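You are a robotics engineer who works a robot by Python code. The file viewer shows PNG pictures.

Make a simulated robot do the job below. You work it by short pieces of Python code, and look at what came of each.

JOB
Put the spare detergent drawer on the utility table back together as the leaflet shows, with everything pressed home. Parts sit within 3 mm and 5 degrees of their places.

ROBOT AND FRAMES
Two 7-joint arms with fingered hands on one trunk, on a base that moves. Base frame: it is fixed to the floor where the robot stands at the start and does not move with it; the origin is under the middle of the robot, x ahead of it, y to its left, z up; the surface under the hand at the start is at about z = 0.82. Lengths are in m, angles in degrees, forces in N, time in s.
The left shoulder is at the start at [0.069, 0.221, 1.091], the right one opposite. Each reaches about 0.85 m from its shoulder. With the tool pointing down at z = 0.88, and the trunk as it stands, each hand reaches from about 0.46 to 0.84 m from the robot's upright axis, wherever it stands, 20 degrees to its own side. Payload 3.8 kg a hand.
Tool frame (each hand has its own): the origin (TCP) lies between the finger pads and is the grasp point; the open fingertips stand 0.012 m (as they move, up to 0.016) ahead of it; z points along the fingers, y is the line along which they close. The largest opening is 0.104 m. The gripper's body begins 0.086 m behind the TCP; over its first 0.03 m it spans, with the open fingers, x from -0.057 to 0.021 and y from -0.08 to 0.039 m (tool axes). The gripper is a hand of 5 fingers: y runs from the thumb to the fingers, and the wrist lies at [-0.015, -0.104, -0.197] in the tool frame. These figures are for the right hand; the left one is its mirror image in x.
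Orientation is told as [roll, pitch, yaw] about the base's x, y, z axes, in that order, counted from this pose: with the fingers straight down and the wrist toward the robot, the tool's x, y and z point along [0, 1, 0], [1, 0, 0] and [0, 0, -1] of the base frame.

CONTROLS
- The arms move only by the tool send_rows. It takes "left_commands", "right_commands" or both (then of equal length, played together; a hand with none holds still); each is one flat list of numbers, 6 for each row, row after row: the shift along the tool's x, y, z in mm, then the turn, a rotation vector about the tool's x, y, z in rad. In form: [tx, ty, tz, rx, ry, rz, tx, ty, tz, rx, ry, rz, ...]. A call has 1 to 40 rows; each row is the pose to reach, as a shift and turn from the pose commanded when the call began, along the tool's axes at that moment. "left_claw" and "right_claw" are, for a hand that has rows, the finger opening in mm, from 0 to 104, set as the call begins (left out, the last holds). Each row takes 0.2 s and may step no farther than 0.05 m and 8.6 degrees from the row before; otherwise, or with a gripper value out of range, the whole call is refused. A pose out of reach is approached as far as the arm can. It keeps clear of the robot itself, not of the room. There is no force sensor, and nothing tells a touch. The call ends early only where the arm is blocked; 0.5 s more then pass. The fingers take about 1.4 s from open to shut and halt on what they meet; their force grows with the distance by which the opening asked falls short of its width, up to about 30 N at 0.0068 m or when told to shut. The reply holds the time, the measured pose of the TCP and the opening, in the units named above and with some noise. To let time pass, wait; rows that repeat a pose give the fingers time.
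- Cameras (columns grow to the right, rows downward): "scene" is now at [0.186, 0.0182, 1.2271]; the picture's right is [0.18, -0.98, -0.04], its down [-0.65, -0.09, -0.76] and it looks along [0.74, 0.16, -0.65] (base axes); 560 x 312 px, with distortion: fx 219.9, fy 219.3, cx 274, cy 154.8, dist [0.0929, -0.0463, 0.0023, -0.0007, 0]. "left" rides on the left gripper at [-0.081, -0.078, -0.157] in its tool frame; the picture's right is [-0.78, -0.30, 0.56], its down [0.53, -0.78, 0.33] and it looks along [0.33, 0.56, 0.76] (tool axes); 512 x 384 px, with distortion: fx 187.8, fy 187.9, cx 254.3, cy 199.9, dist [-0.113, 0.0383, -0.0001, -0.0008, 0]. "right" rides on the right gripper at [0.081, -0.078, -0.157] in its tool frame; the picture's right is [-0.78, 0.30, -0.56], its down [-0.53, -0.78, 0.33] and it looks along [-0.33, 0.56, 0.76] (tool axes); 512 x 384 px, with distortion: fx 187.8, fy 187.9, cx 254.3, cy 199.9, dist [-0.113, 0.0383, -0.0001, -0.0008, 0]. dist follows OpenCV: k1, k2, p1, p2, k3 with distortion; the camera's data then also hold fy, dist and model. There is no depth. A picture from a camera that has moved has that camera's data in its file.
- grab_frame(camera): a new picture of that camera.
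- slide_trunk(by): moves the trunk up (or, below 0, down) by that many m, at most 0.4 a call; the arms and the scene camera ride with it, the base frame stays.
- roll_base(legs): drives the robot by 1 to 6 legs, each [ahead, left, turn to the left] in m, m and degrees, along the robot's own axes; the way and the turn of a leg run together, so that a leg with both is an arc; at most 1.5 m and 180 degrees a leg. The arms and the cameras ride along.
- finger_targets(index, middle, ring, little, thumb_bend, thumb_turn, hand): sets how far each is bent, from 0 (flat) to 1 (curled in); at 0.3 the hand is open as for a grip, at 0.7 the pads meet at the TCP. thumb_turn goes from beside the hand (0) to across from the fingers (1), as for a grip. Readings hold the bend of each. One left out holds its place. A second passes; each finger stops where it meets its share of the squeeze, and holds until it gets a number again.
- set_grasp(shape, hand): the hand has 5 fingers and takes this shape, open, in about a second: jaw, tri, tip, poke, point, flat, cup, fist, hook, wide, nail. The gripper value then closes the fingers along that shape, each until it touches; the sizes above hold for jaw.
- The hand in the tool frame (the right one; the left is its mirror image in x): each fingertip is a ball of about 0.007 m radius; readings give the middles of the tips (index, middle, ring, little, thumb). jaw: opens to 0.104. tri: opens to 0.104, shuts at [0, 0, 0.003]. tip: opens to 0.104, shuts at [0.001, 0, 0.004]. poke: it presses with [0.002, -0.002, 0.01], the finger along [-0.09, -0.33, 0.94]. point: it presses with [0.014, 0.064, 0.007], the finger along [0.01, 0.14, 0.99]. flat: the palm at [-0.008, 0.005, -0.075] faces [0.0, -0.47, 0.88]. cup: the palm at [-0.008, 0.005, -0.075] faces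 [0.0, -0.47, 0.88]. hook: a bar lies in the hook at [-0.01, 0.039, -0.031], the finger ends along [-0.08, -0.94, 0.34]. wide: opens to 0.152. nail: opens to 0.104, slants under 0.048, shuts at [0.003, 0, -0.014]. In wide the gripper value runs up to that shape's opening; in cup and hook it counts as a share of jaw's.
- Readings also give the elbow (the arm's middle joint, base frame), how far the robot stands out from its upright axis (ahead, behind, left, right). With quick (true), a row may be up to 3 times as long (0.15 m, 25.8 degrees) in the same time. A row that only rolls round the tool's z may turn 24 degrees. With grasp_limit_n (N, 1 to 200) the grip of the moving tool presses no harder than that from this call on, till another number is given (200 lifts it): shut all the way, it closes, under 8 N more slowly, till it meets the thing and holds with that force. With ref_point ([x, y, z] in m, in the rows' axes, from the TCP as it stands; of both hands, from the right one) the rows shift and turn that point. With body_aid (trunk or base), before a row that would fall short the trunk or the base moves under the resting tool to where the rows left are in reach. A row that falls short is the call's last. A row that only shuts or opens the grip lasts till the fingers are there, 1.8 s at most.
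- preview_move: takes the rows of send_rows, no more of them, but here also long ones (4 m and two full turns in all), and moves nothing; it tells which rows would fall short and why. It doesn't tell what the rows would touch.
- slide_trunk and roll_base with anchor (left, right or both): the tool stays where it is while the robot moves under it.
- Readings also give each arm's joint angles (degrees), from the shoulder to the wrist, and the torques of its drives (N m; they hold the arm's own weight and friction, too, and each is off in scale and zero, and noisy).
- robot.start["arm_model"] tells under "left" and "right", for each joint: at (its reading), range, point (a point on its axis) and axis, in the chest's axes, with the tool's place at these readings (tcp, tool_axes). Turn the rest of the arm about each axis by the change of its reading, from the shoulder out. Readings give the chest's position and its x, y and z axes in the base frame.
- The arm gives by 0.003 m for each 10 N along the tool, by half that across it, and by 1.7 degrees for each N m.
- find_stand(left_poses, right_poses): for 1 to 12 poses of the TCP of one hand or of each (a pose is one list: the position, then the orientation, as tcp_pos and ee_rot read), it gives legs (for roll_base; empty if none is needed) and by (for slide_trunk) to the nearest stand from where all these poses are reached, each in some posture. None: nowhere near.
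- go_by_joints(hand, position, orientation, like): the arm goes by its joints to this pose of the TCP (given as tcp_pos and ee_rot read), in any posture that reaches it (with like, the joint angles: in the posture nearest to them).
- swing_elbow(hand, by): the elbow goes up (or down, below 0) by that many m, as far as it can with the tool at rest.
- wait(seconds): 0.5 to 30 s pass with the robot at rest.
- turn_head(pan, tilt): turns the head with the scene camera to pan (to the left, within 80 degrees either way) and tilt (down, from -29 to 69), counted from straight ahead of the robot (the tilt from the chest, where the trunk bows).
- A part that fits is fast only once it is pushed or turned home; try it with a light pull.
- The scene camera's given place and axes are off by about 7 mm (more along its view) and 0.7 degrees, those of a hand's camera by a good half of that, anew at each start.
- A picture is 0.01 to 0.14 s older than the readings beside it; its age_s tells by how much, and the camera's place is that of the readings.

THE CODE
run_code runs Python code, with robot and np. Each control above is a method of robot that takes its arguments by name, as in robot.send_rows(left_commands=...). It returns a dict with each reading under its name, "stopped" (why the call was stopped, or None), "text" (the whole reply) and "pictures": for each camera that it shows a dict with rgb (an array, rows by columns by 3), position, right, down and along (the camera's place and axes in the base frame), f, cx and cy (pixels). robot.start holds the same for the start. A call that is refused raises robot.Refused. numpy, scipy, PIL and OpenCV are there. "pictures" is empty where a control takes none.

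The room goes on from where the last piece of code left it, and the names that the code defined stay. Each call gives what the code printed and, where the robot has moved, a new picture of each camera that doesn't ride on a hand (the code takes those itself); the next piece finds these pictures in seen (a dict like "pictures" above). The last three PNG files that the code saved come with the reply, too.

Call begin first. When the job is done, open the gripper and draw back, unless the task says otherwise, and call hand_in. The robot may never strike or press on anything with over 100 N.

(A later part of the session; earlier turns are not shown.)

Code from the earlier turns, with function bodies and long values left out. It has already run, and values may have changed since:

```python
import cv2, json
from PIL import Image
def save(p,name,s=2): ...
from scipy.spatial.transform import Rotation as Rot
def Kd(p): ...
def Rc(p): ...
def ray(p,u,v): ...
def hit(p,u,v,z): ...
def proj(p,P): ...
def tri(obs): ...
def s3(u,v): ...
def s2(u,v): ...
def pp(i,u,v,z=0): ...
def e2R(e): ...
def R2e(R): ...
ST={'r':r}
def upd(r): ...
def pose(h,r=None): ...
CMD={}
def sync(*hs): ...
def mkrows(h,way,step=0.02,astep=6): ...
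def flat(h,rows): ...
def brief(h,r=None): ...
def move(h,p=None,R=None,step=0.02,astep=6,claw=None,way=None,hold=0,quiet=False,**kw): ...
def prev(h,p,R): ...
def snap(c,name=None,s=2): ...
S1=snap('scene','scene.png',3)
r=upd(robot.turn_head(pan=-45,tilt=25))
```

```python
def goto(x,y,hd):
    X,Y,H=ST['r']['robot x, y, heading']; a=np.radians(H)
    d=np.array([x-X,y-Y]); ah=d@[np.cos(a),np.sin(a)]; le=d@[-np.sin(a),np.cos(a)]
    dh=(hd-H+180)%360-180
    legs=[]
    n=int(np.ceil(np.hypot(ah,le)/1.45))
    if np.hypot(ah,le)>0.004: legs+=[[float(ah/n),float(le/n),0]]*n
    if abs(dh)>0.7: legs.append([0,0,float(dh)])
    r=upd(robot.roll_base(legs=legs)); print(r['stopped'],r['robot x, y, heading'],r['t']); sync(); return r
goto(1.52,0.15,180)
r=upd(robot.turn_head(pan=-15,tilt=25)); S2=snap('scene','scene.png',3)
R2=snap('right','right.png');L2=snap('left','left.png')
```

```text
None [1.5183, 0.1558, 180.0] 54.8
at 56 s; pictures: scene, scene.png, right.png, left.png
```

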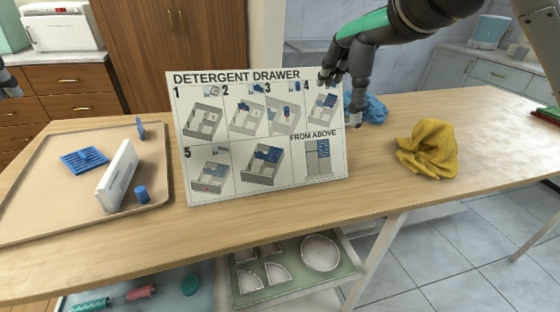

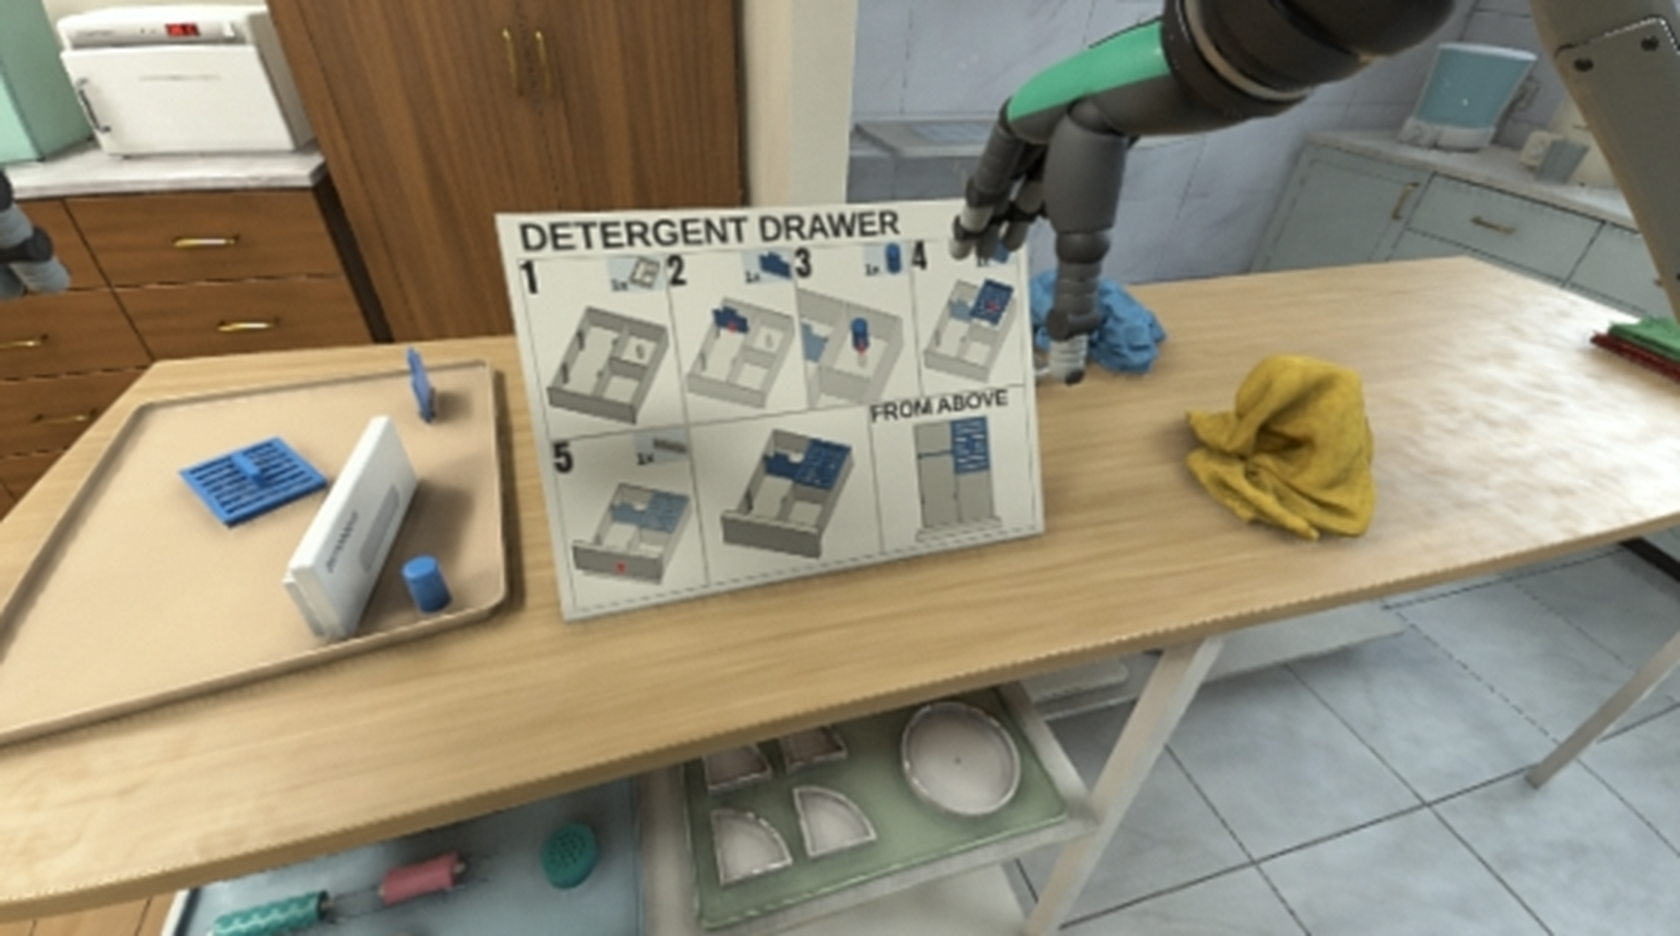

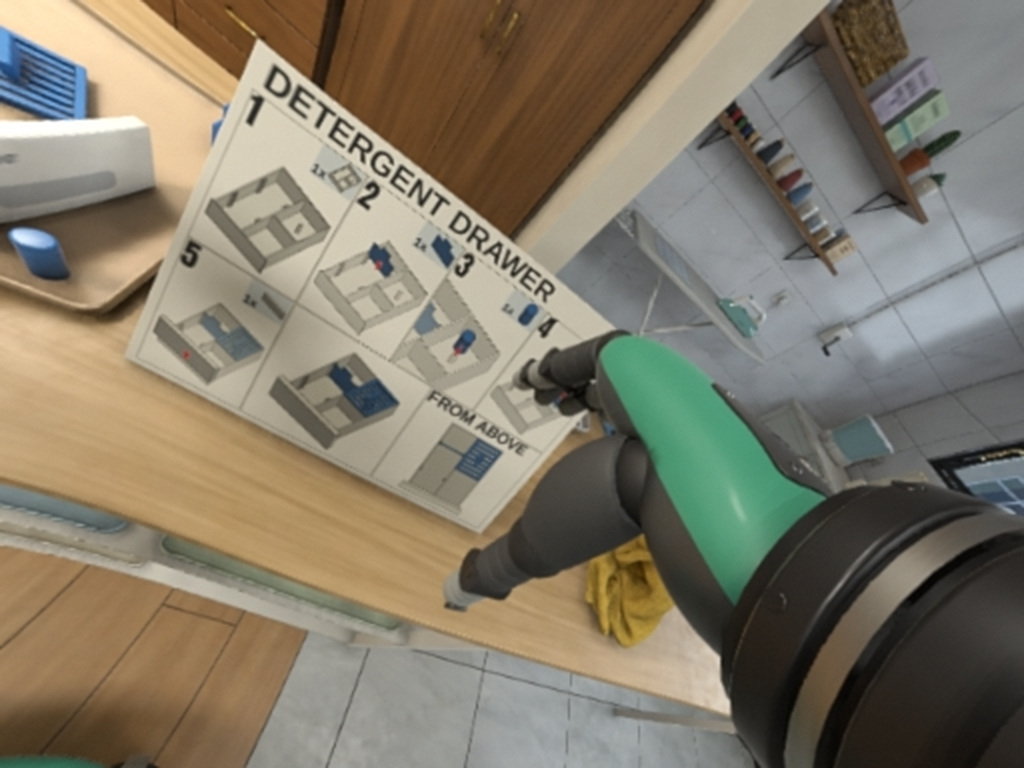

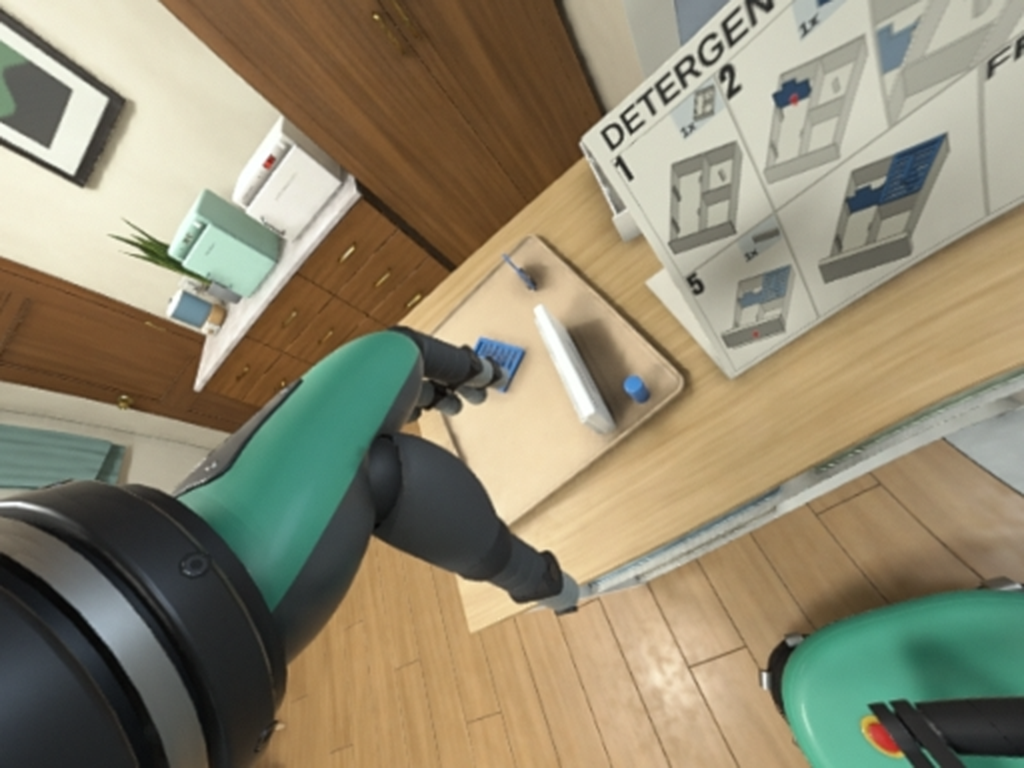

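```python
TL=tri([(S2,*s3(496,214)),(R2,*s2(259,40)),(L2,*s2(582,137))]);print(TL)
BL=tri([(S2,*s3(566,619)),(R2,*s2(126,357)),(L2,*s2(730,378))]);print(BL)
BR=tri([(S2,*s3(1044,531)),(R2,*s2(479,532))]);print(BR)
TL,BL,BR=TL[0],BL[0],BR[0]
ex=BR-BL; ey=BL-TL; print(np.linalg.norm(ex),np.linalg.norm(ey),ex@ey)
nL=np.cross(ey,ex); nL/=np.linalg.norm(nL); print(nL)
def rect(p,O,ex,ey,W,H):
    u,v=np.meshgrid((np.arange(W)+.5)/W,(np.arange(H)+.5)/H)
    P=O+u[...,None]*ex+v[...,None]*ey
    uv=proj(p,P.reshape(-1,3)).reshape(H,W,2).astype(np.float32)
    return cv2.remap(p['rgb'],uv[...,0],uv[...,1],cv2.INTER_CUBIC)
Image.fromarray(rect(R2,TL,ex,ey,1400,1000)).save('leaf.png')
print(R2['position'],R2['along'],pose('right'))
```

```text
(array([0.8112, 0.095 , 1.0867]), [array([ 1.9, -1.8]), array([-0.8, -0.6]), array([-0.6,  3.1])])
(array([0.957 , 0.101 , 0.8285]), [array([ 1.3, -1.2]), array([-0.8,  0.6]), array([-1. ,  0.9])])
(array([0.939 , 0.5178, 0.8238]), [array([-0.6, -0.1]), array([0.4, 0.4])])
0.4172142101428164 0.29651650974878757 0.0011340956414683653
[0.8695 0.0431 0.492 ]
[1.1347 0.2952 1.2412] [-0.6767  0.3338 -0.6562] (array([1.0304, 0.3761, 1.0991]), array([[-0.0014, -0.9854, -0.1702],
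       [-1.    ,  0.0017, -0.0014],
       [ 0.0017,  0.1702, -0.9854]]))
at 56 s; pictures: leaf.png
```

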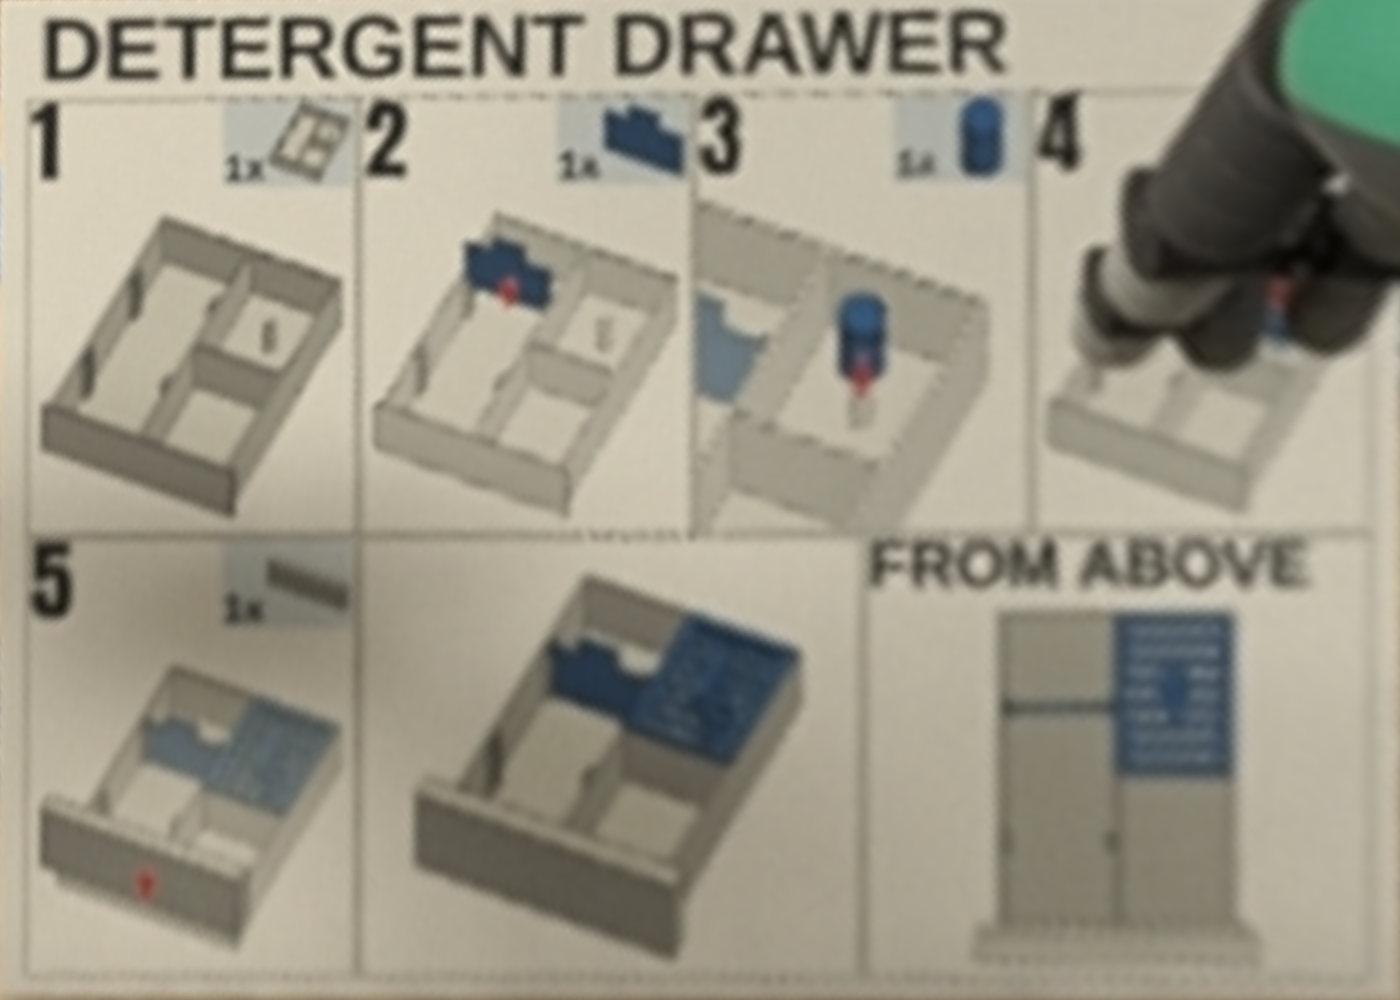

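```python
CAM={'right':np.array([0.081,-0.078,-0.157]),'left':np.array([-0.081,-0.078,-0.157])}
exu=ex/np.linalg.norm(ex); eyu=ey/np.linalg.norm(ey)
Rl=np.stack([-exu,-eyu,-nL],1); u_,_,v_=np.linalg.svd(Rl); Rl=u_@v_; print(np.linalg.det(Rl),R2e(Rl))
Rv=Rl@Rot.from_euler('y',-22,degrees=True).as_matrix()
print(Rv.T@-nL,R2e(Rv))
def lp(a,b,d): return TL+ex*a+ey*b+nL*d
for a,b in [(0.5,0.25),(0.85,0.25),(1.1,0.25),(1.1,0.6),(0.8,0.6),(0.45,0.6)]:
    print(lp(a,b,0.05),prev('right',lp(a,b,0.05),Rv)[:150])
```

```text
0.9999999999999989 [   0.8607  -60.5222 -178.1541]
[ 0.3746 -0.      0.9272] [ -21.1393  -60.5222 -178.1541]
[0.8821 0.307  1.0444] every row is in reach
right fingertips at the last pose, as now bent (base frame): [[0.85, 0.302, 1.091], [0.854, 0.318, 1.095], [0.862, 0.333, 1.1], 
[0.8759 0.4529 1.0427] every row is in reach
right fingertips at the last pose, as now bent (base frame): [[0.844, 0.448, 1.09], [0.847, 0.464, 1.093], [0.855, 0.479, 1.098]
[0.8714 0.5571 1.0415] every row is in reach
right fingertips at the last pose, as now bent (base frame): [[0.839, 0.552, 1.089], [0.843, 0.568, 1.092], [0.851, 0.583, 1.097
[0.9224 0.5592 0.9512] every row is in reach
right fingertips at the last pose, as now bent (base frame): [[0.89, 0.554, 0.998], [0.894, 0.57, 1.002], [0.902, 0.585, 1.006],
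[0.9278 0.4342 0.9526] every row is in reach
right fingertips at the last pose, as now bent (base frame): [[0.896, 0.429, 1.0], [0.899, 0.445, 1.003], [0.907, 0.46, 1.008], 
[0.9341 0.2883 0.9543] every row is in reach
right fingertips at the last pose, as now bent (base frame): [[0.902, 0.283, 1.001], [0.905, 0.299, 1.005], [0.914, 0.314, 1.01]
at 56 s; pictures: scene
```

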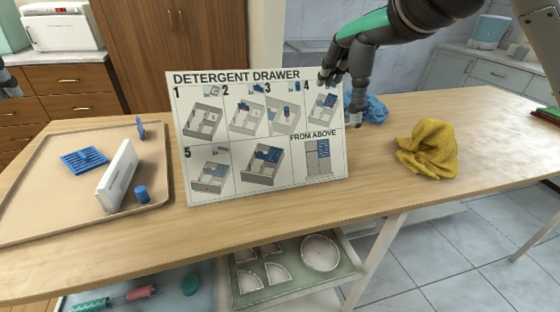

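```python
print(hit(S2,*s3(1190,460),0.82),hit(S2,*s3(1370,530),0.82))
move('right',lp(0.55,0.25,0.12),Rv,step=0.03)
LP=[]
for a,b in [(0.55,0.2),(1.0,0.2),(1.0,0.55),(0.55,0.55)]:
    move('right',lp(a,b,0.045),Rv,step=0.03)
    LP.append(snap('right'))
Image.fromarray(np.vstack([np.hstack([LP[0]['rgb'],LP[1]['rgb']]),np.hstack([LP[3]['rgb'],LP[2]['rgb']])])).resize((2048,1536),Image.LANCZOS).save('raw.png')
A=rect(LP[0],TL,ex*.5,ey*.55,900,700);B=rect(LP[1],TL+ex*.5,ex*.5,ey*.55,900,700)
C=rect(LP[3],TL+ey*.5,ex*.5,ey*.5,900,640);D=rect(LP[2],TL+ey*.5+ex*.5,ex*.5,ey*.5,900,640)
Image.fromarray(np.vstack([np.hstack([A,B]),np.hstack([C,D])])).save('leaf.png')
```

```text
[0.8607 0.7426 0.82  ] [0.9935 0.8356 0.82  ]
right t 59.3 pos [0.9433, 0.33, 1.078] rot [-20.6, -60.4, -178.6] open 0.1038 stop None | cmd err [ 1.2 -0.9 -0.6]
right t 60.5 pos [0.8705, 0.3281, 1.0534] rot [-20.8, -60.4, -178.6] open 0.1038 stop None | cmd err [ 0.9  0.7 -1.2]
right t 62.5 pos [0.8626, 0.5158, 1.0532] rot [-20.7, -60.5, -178.4] open 0.1038 stop None | cmd err [1.1 0.9 0.7]
right t 63.8 pos [0.9136, 0.5161, 0.962] rot [-20.7, -60.5, -178.6] open 0.1038 stop None | cmd err [ 1.1 -0.9 -0.1]
right t 65.6 pos [0.9208, 0.3295, 0.9633] rot [-20.8, -60.5, -178.5] open 0.1038 stop None | cmd err [ 0.2  0.  -0.9]
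at 66 s; pictures: scene, leaf.png
```

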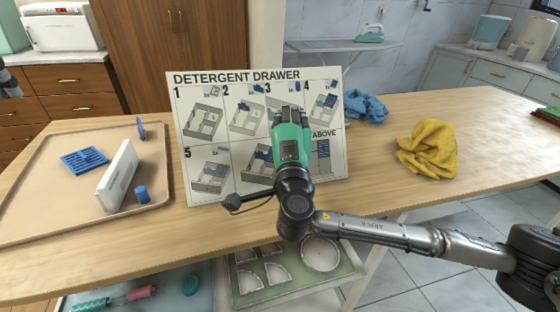

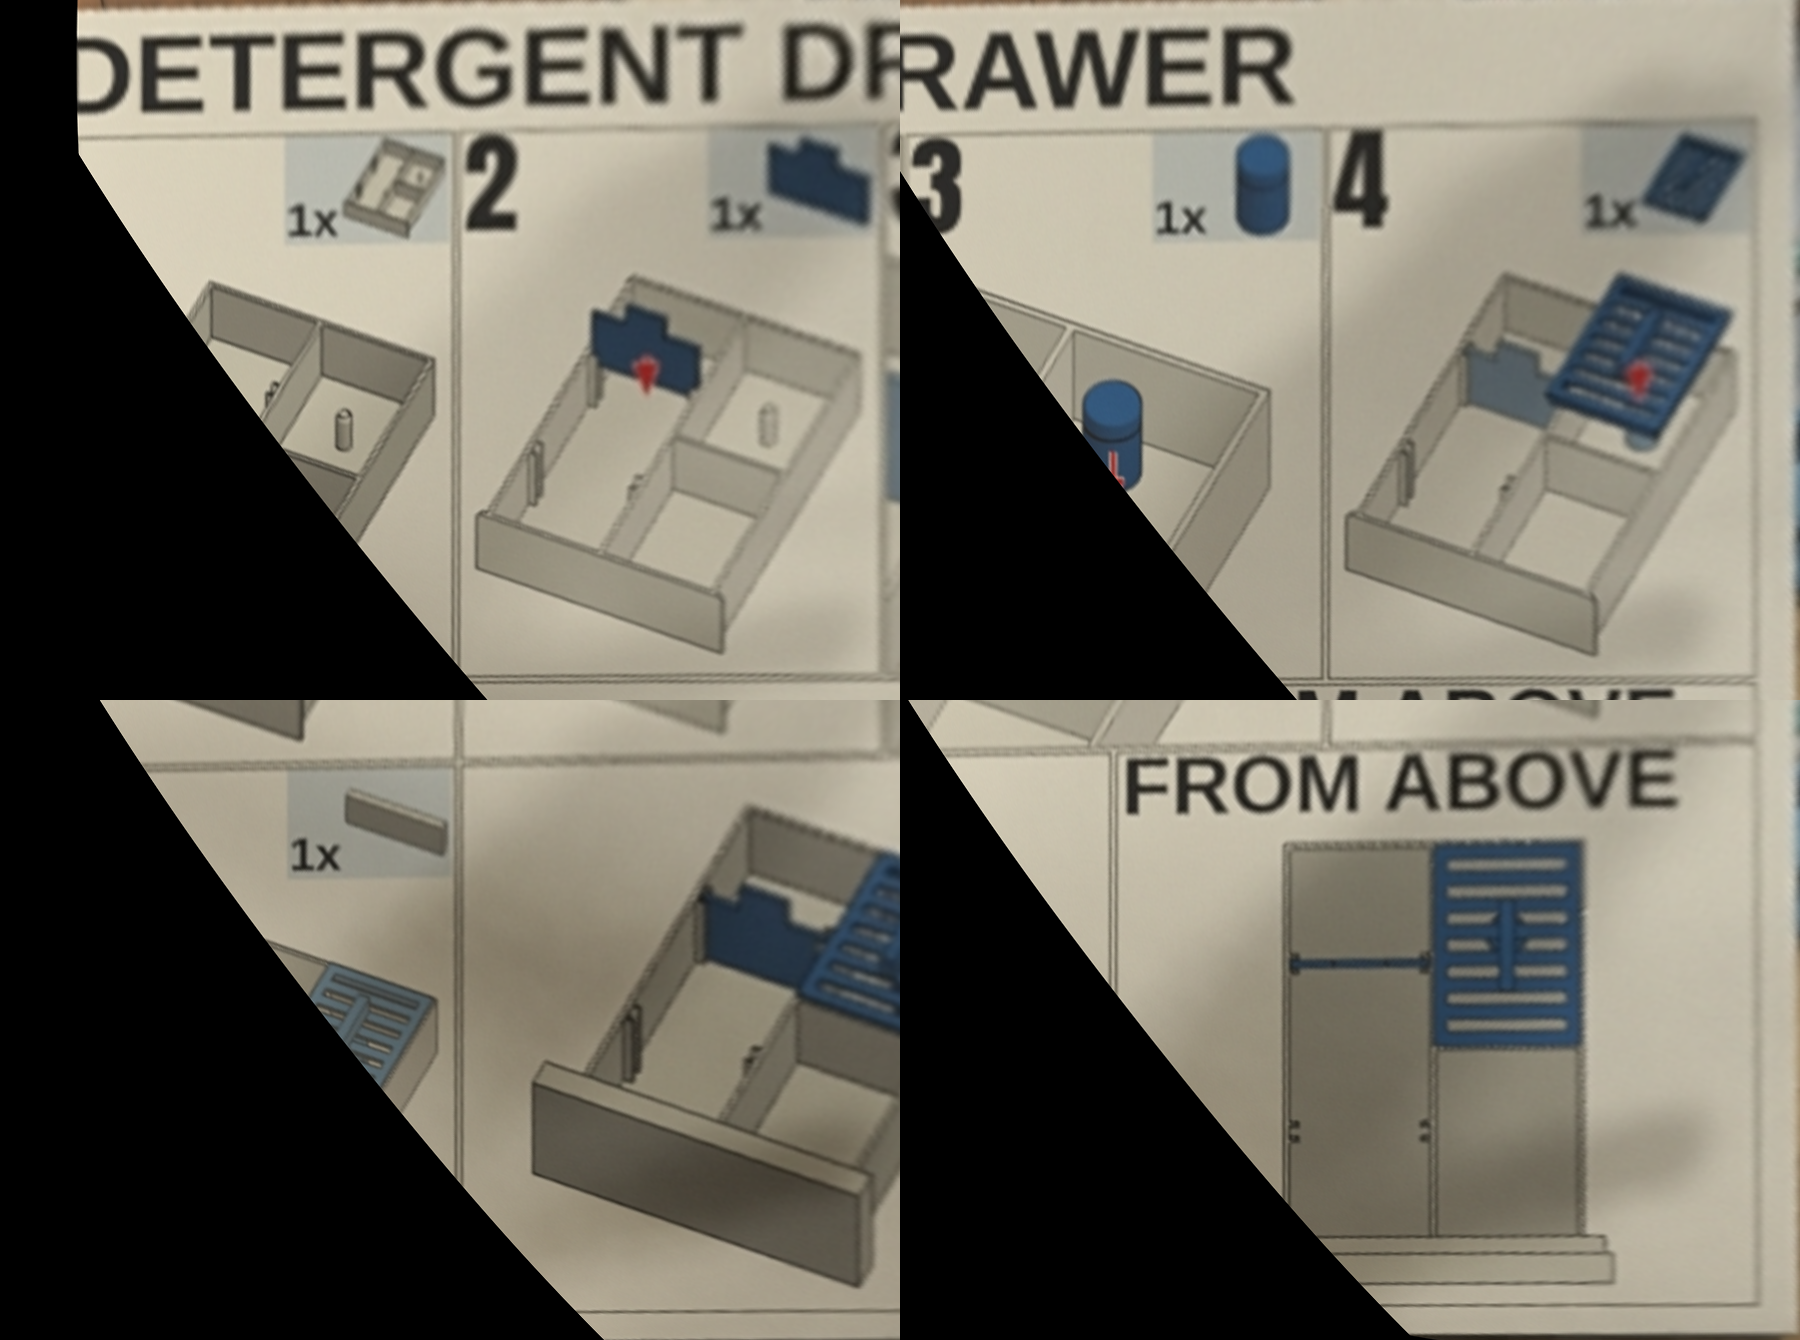

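```python
for a,b in [(0.3,0.6),(0.3,0.25),(0.78,0.25),(0.7,0.6)]:
    move('right',lp(a,b,0.045),Rv,step=0.03)
    LP.append(snap('right'))
A=rect(LP[5],TL+ey*.08,ex*.3,ey*.47,900,1000);B=rect(LP[6],TL+ex*.47+ey*.08,ex*.3,ey*.47,900,1000)
C=rect(LP[4],TL+ey*.52,ex*.3,ey*.47,900,1000);D=rect(LP[7],TL+ey*.52+ex*.28,ex*.33,ey*.47,900,1000)
Image.fromarray(np.hstack([A,B])).save('leaf.png');Image.fromarray(np.hstack([C,D])).save('leaf2.png')
```

```text
right t 67.5 pos [0.9321, 0.2261, 0.9526] rot [-20.7, -60.4, -178.5] open 0.1038 stop None | cmd err [-0.3  0.5  0.1]
right t 68.9 pos [0.8805, 0.2239, 1.0416] rot [-20.7, -60.4, -178.6] open 0.1038 stop None | cmd err [-0.9  0.4 -1.3]
right t 70.6 pos [0.8735, 0.4252, 1.04] rot [-20.6, -60.4, -178.6] open 0.1038 stop None | cmd err [ 0.7  1.7 -0.6]
right t 71.9 pos [0.9249, 0.3925, 0.949] rot [-20.6, -60.6, -178.5] open 0.1038 stop None | cmd err [-0.3  0.2 -1.6]
at 72 s; pictures: scene, leaf.png, leaf2.png
```

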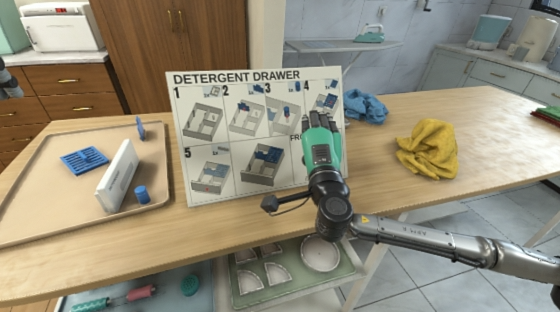

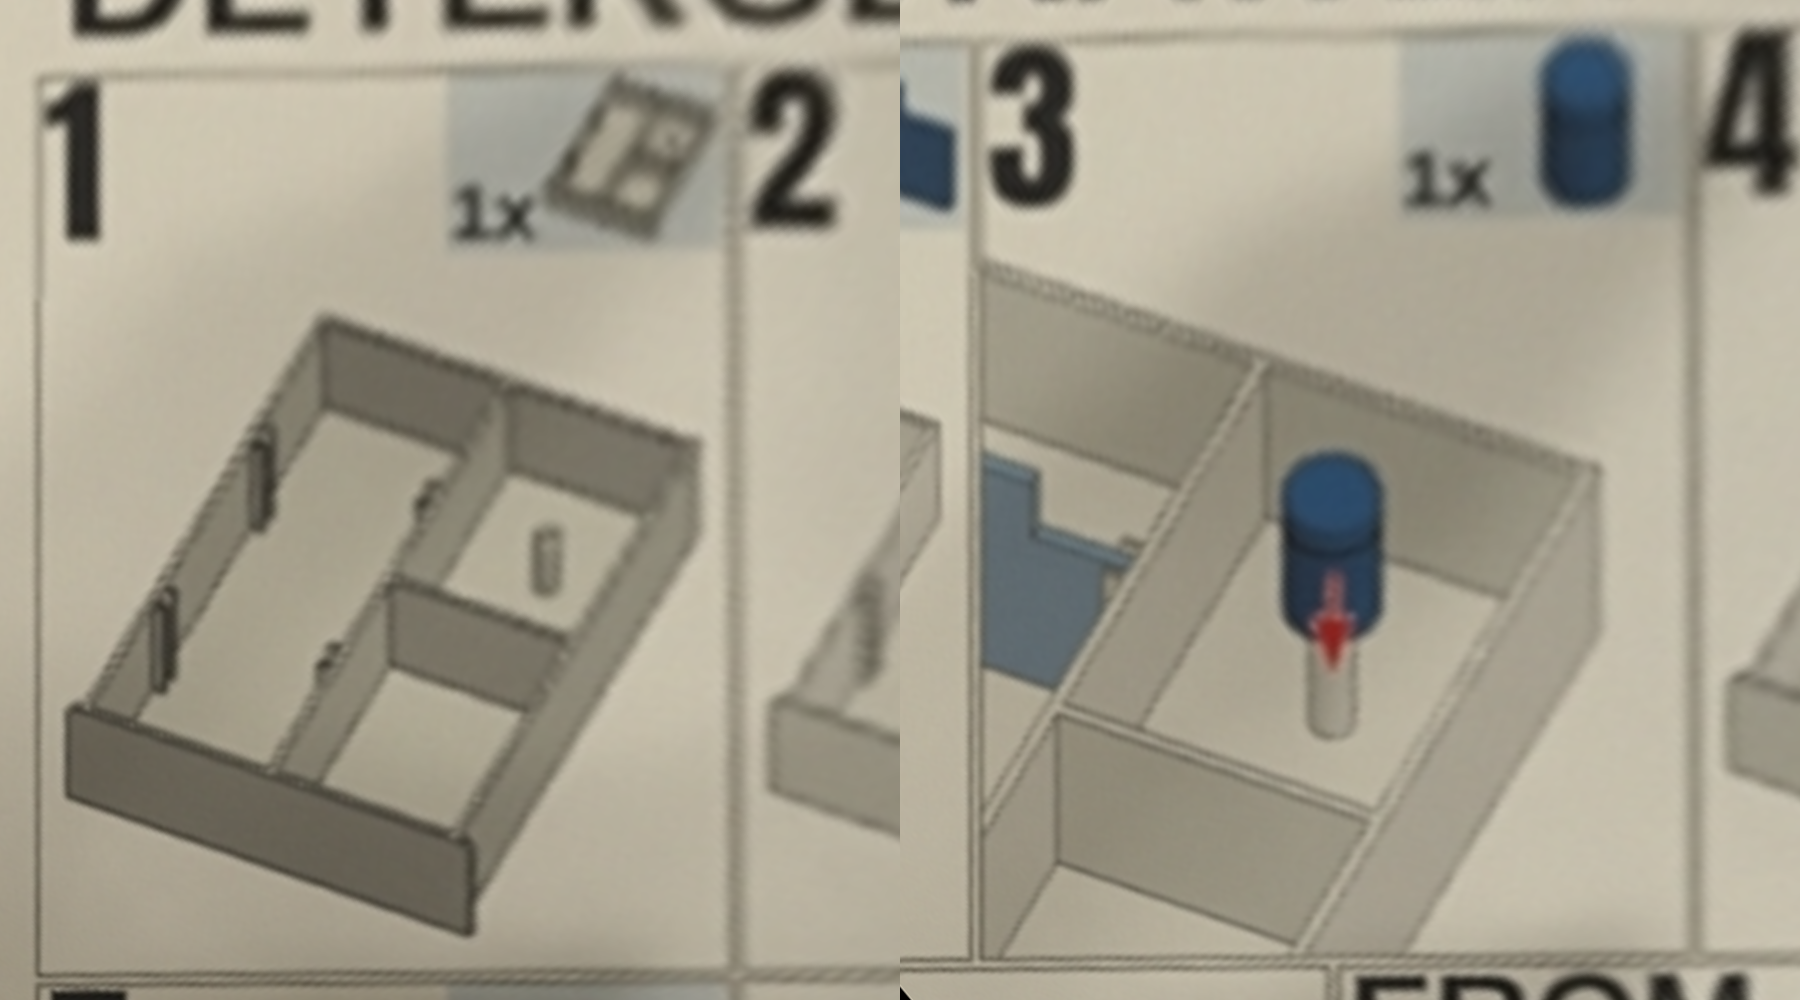

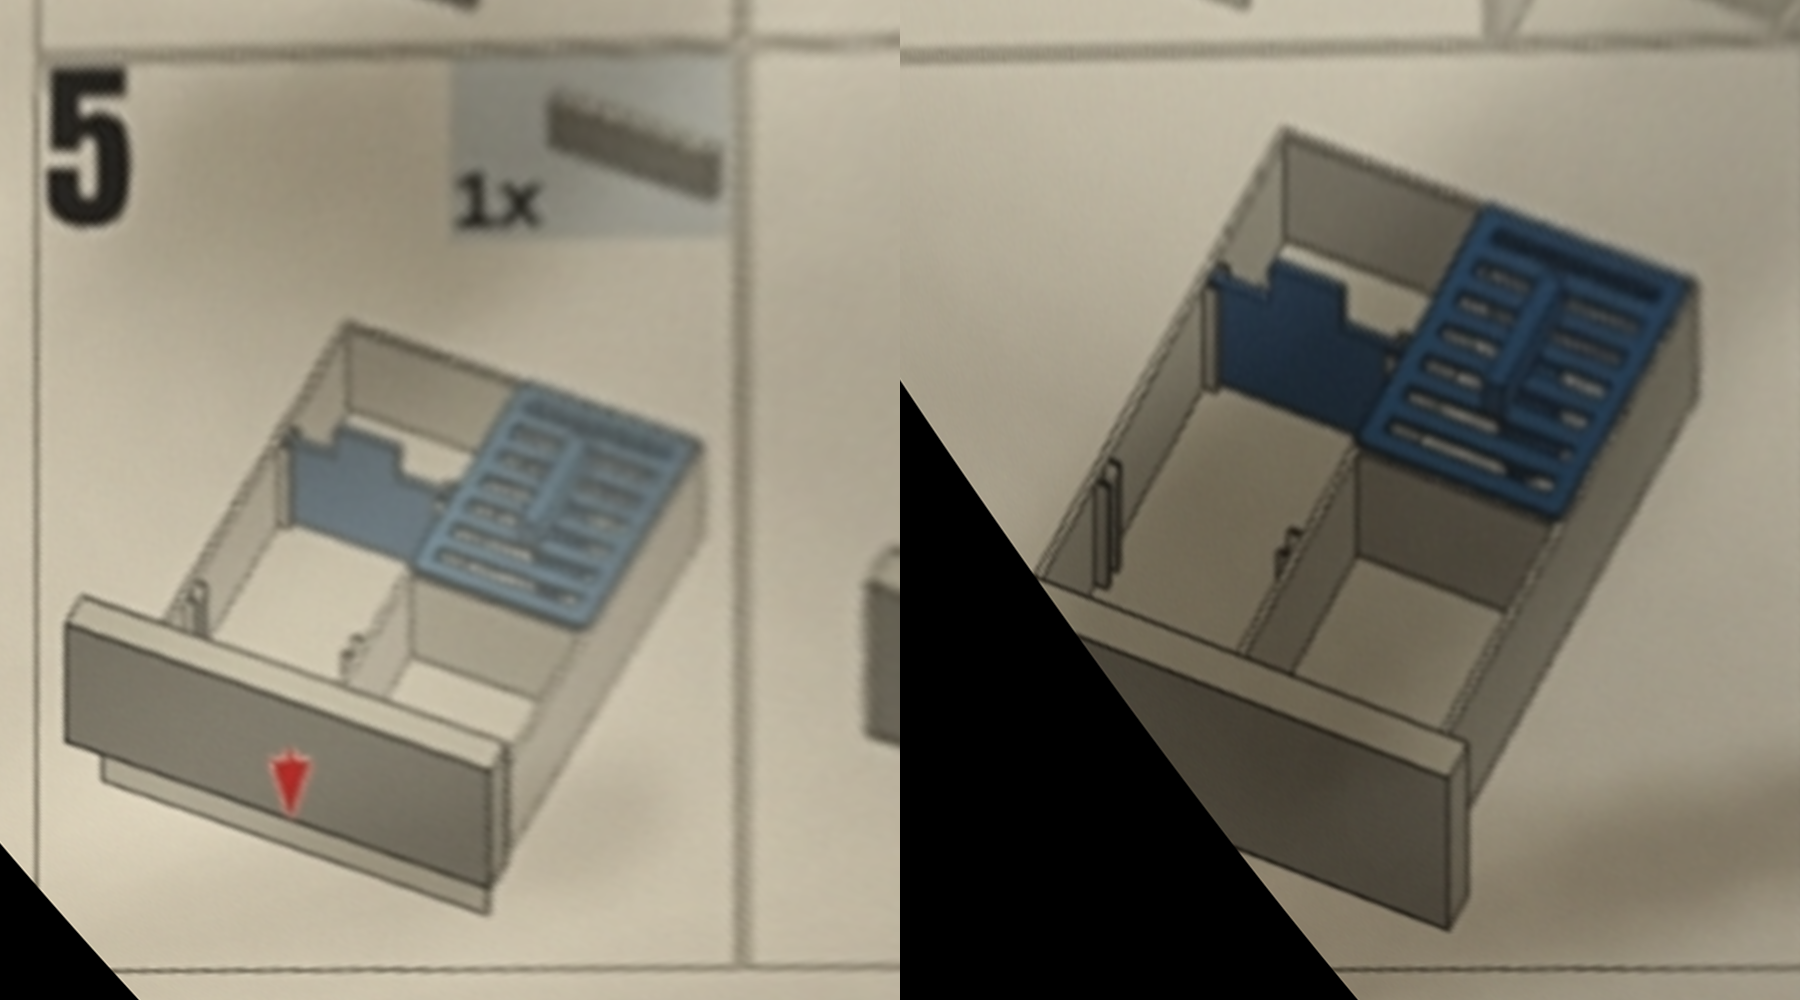

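```python
move('right',way=[(lp(0.7,0.5,0.12),Rv),([1.03,0.376,1.12],e2R([0,-12,180]))],step=0.03)
for p_,e_ in [([0.92,-0.16,0.98],[0,-10,120]),([0.9,-0.2,0.98],[0,-10,100]),([0.95,-0.1,0.98],[0,0,150])]:
    print(prev('left',p_,e_)[:200])
```

```text
right t 73.3 pos [0.9836, 0.3907, 1.031] rot [-15.8, -52.0, 179.3] open 0.1038 stop None | cmd err [-46.4  14.7 -89. ]
every row is in reach
left fingertips at the last pose, as now bent (base frame): [[0.897, -0.106, 0.988], [0.882, -0.114, 0.987], [0.867, -0.122, 0.991], [0.857, -0.135, 1.009], [0.95, -0.209, 0.969]
every row is in reach
left fingertips at the last pose, as now bent (base frame): [[0.897, -0.141, 0.988], [0.88, -0.143, 0.987], [0.863, -0.146, 0.991], [0.849, -0.155, 1.009], [0.911, -0.256, 0.969]
every row is in reach
left fingertips at the last pose, as now bent (base frame): [[0.904, -0.065, 0.978], [0.894, -0.079, 0.977], [0.885, -0.093, 0.981], [0.88, -0.108, 1.0], [1.002, -0.129, 0.979]]
at 73 s; pictures: scene
```

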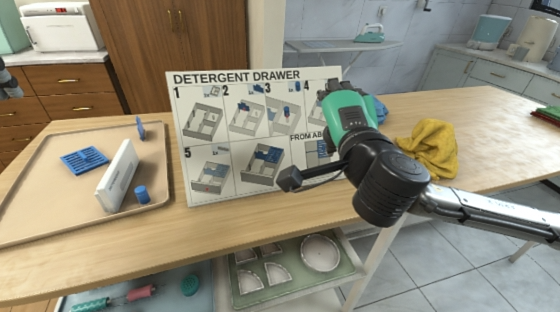

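```python
print(ST['r']['text']); print(ST['r'].keys())
```

```text
t: 73.3
left_tcp_pos: [1.0544, -0.0509, 1.1204]
left_ee_rot: [0.0, 0.1, 179.9]
left_opening: 0.1035
left_shape: jaw
left_bend: [0.3, 0.3, 0.3, 0.3, 0.3, 0.97]
left_fingertips: [[-0.0069, 0.0579, 0.0031], [0.0115, 0.0592, 0.0036], [0.0273, 0.0605, 0.0013], [0.043, 0.0573, -0.0193], [0.0002, -0.0591, 0.0014]]
left_joint angles: [93.8, 50.8, -36.7, 118.6, 72.1, -115.1, 50.9]
left_joint torques: [12.19, 0.66, 5.89, -1.01, -0.56, 0.34, -0.01]
left_elbow: [1.248, -0.2839, 1.0883]
right_tcp_pos: [0.9836, 0.3907, 1.031]
right_ee_rot: [-15.8, -52.0, 179.3]
right_opening: 0.1038
right_shape: jaw
right_bend: [0.3, 0.3, 0.3, 0.3, 0.3, 0.97]
right_fingertips: [[0.0061, 0.0577, 0.0033], [-0.0113, 0.059, 0.004], [-0.029, 0.059, -0.0007], [-0.0427, 0.057, -0.019], [0.0002, -0.0586, 0.0016]]
right_joint angles: [59.7, 70.1, -52.5, 143.8, -8.8, -81.5, 71.3]
right_joint torques: [7.52, 5.56, 6.72, 1.05, -0.8, 0.44, 0.25]
right_elbow: [1.3502, 0.6431, 1.0233]
right hand out of reach, approached as far as the arm can: row 5 (row 5: joint 4 at its end (1 is at the shoulder); short by 0.006 m and 2.0 degrees)
right joints allow a turn about the tool's z of: [120.0, 0.0]
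trunk travel left (down, up): [-0.175, 0.281]
robot x, y, heading: [1.5182, 0.1556, 180.0]
stands out: [0.585, 0.391, 0.516, 0.556]
chest position: [1.4874, 0.1529, 1.0997]
chest axes: [[-0.9786, 0.0021, -0.2057], [-0.0021, -1.0, 0.0], [-0.2057, 0.0004, 0.9786]]
head pan, tilt: [-14.9, 25.1]
dict_keys(['stopped', 'text', 't', 'left_tcp_pos', 'left_ee_rot', 'left_opening', 'left_shape', 'left_bend', 'left_fingertips', 'left_joint angles', 'left_joint torques', 'left_elbow', 'right_tcp_pos', 'right_ee_rot', 'right_opening', 'right_shape', 'right_bend', 'right_fingertips', 'right_joint angles', 'right_joint torques', 'right_elbow', 'right hand out of reach, approached as far as the arm can', "right joints allow a turn about the tool's z of", 'trunk travel left (down, up)', 'robot x, y, heading', 'stands out', 'chest position', 'chest axes', 'head pan, tilt', 'pictures'])
at 73 s; pictures: none, as the robot has not moved
```

```python
def short(r): return [f'{k}: {v}' for k,v in r.items() if 'out of reach' in k or 'short' in k or 'blocked' in k]
STD=set(robot.start.keys())
def extra(r): return {k:v for k,v in r.items() if k not in STD}
def move(h,p=None,R=None,step=0.02,astep=6,claw=None,way=None,hold=0,quiet=False,**kw):
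    if way is None:
        if R is not None and np.shape(R)==(3,): R=e2R(R)
        way=[(CMD[h][0] if p is None else p,CMD[h][1] if R is None else R)]
    rows=mkrows(h,way,step,astep); rows+=[rows[-1]]*hold
    ok=True
    while rows:
        ch,rows=rows[:40],rows[40:]
        a={h+'_commands':flat(h,ch)}
        if claw is not None: a[h+'_claw']=claw; claw=None
        r=upd(robot.send_rows(**a,**kw))
        CMD[h]=ch[-1]
        if r['stopped'] or short(r):
            print('STOPPED',r['stopped'],extra(r)); sync(h); ok=False; break
        elif extra(r) and not quiet: print(extra(r))
    if not quiet: brief(h)
    if not ok: raise RuntimeError('move ended short')
    return r
sync()
move('right',[0.97,0.39,1.12],[0,-15,180],step=0.03)
move('left',[0.92,-0.16,1.0],[0,-10,120],step=0.03)
P1=snap('left','left.png')
```

```text
{"right joints allow a turn about the tool's z of": [150.0, -170.0]}
right t 75.1 pos [0.9701, 0.3894, 1.1212] rot [0.3, -14.8, 180.0] open 0.1039 stop None | cmd err [ 0.1 -0.6  1.2]
{"left joints allow a turn about the tool's z of": [50.0, -210.0]}
left t 77.9 pos [0.9193, -0.1598, 1.0015] rot [0.0, -9.9, 120.1] open 0.1035 stop None | cmd err [-0.7  0.2  1.5]
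at 78 s; pictures: scene, left.png
```

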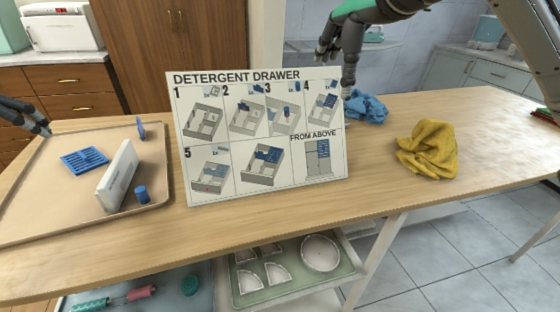

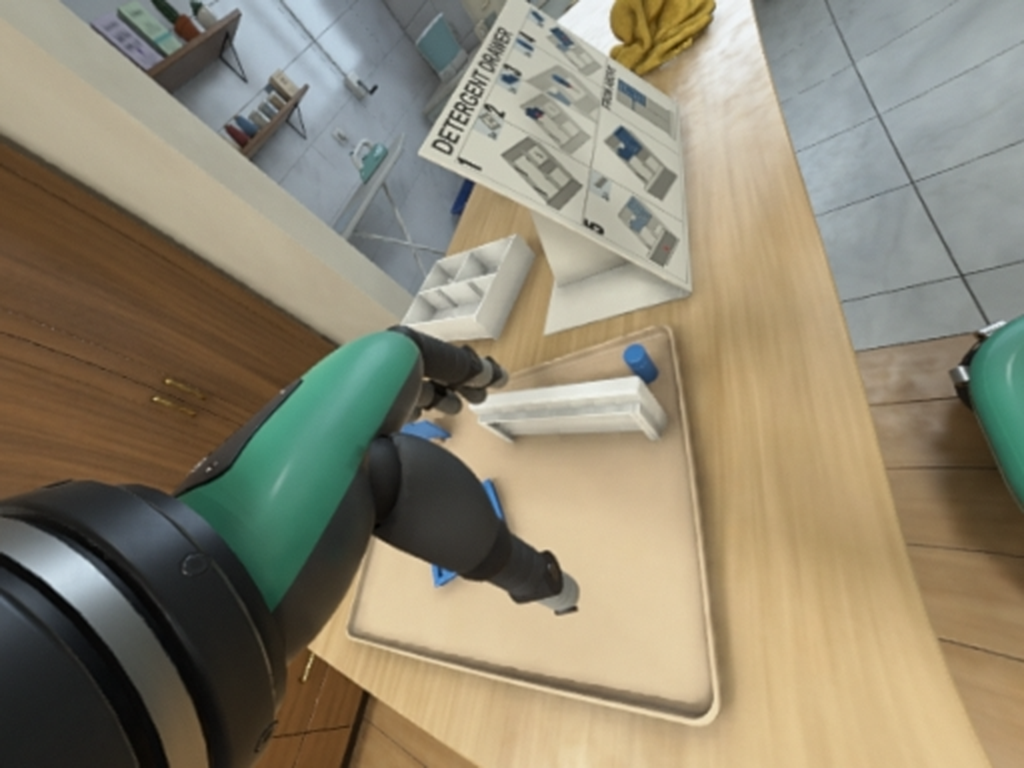

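```python
def crop(p,P,half,s=6):
    u,v=proj(p,P)[0]; u0,v0=int(round(u-half)),int(round(v-half))
    M=np.array([[s,0,-(u0-.5)*s-.5],[0,s,-(v0-.5)*s-.5]],float)
    return cv2.warpAffine(p['rgb'],M,(2*half*s,2*half*s),flags=cv2.INTER_CUBIC),(u0,v0,s)
for p_,e_ in [([0.84,-0.13,0.95],[0,-35,120]),([0.86,-0.14,0.93],[0,-40,125]),([0.9,-0.14,0.9],[0,-45,130])]:
    print(prev('left',p_,e_)[:200])
```

```text
every row is in reach
left fingertips at the last pose, as now bent (base frame): [[0.82, -0.085, 0.983], [0.805, -0.092, 0.982], [0.791, -0.102, 0.986], [0.785, -0.121, 1.0], [0.863, -0.171, 0.916]]
every row is in reach
left fingertips at the last pose, as now bent (base frame): [[0.838, -0.099, 0.967], [0.823, -0.107, 0.967], [0.81, -0.119, 0.97], [0.807, -0.139, 0.983], [0.885, -0.176, 0.892]]
every row is in reach
left fingertips at the last pose, as now bent (base frame): [[0.877, -0.103, 0.941], [0.863, -0.113, 0.941], [0.851, -0.126, 0.944], [0.85, -0.147, 0.956], [0.926, -0.171, 0.859]
at 78 s; pictures: scene
```

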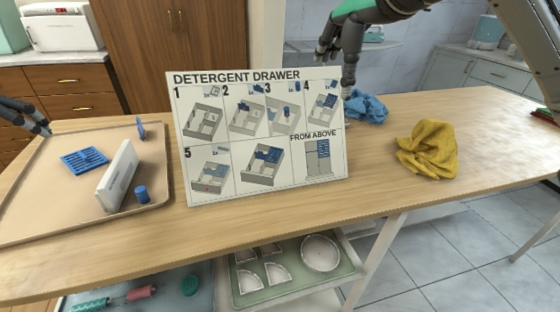

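```python
move('left',[0.84,-0.14,0.95],[0,-35,125],step=0.03)
P2=snap('left')
print(prev('left',[0.80,-0.15,0.92],[0,-42,128])[:100])
move('left',[0.81,-0.15,0.925],[0,-42,128],step=0.03)
P3=snap('left')
save(P3,'left.png',2)
Image.fromarray(np.hstack([crop(P2,[0.84,-0.05,0.85],90,5)[0],crop(P3,[0.84,-0.05,0.85],90,5)[0]])).save('c.png')
```

```text
{"left joints allow a turn about the tool's z of": [30.0, -190.0]}
left t 79.4 pos [0.8394, -0.1397, 0.9513] rot [0.2, -35.0, 124.9] open 0.1035 stop None | cmd err [-0.6  0.3  1.3]
every row is in reach
left fingertips at the last pose, as now bent (base frame): [[0.777, -0.111, 0
{"left joints allow a turn about the tool's z of": [20.0, -40.0]}
left t 80.4 pos [0.8089, -0.1486, 0.9262] rot [-0.2, -42.1, 128.1] open 0.1035 stop None | cmd err [-1.1  1.4  1.2]
at 80 s; pictures: scene, left.png, c.png
```

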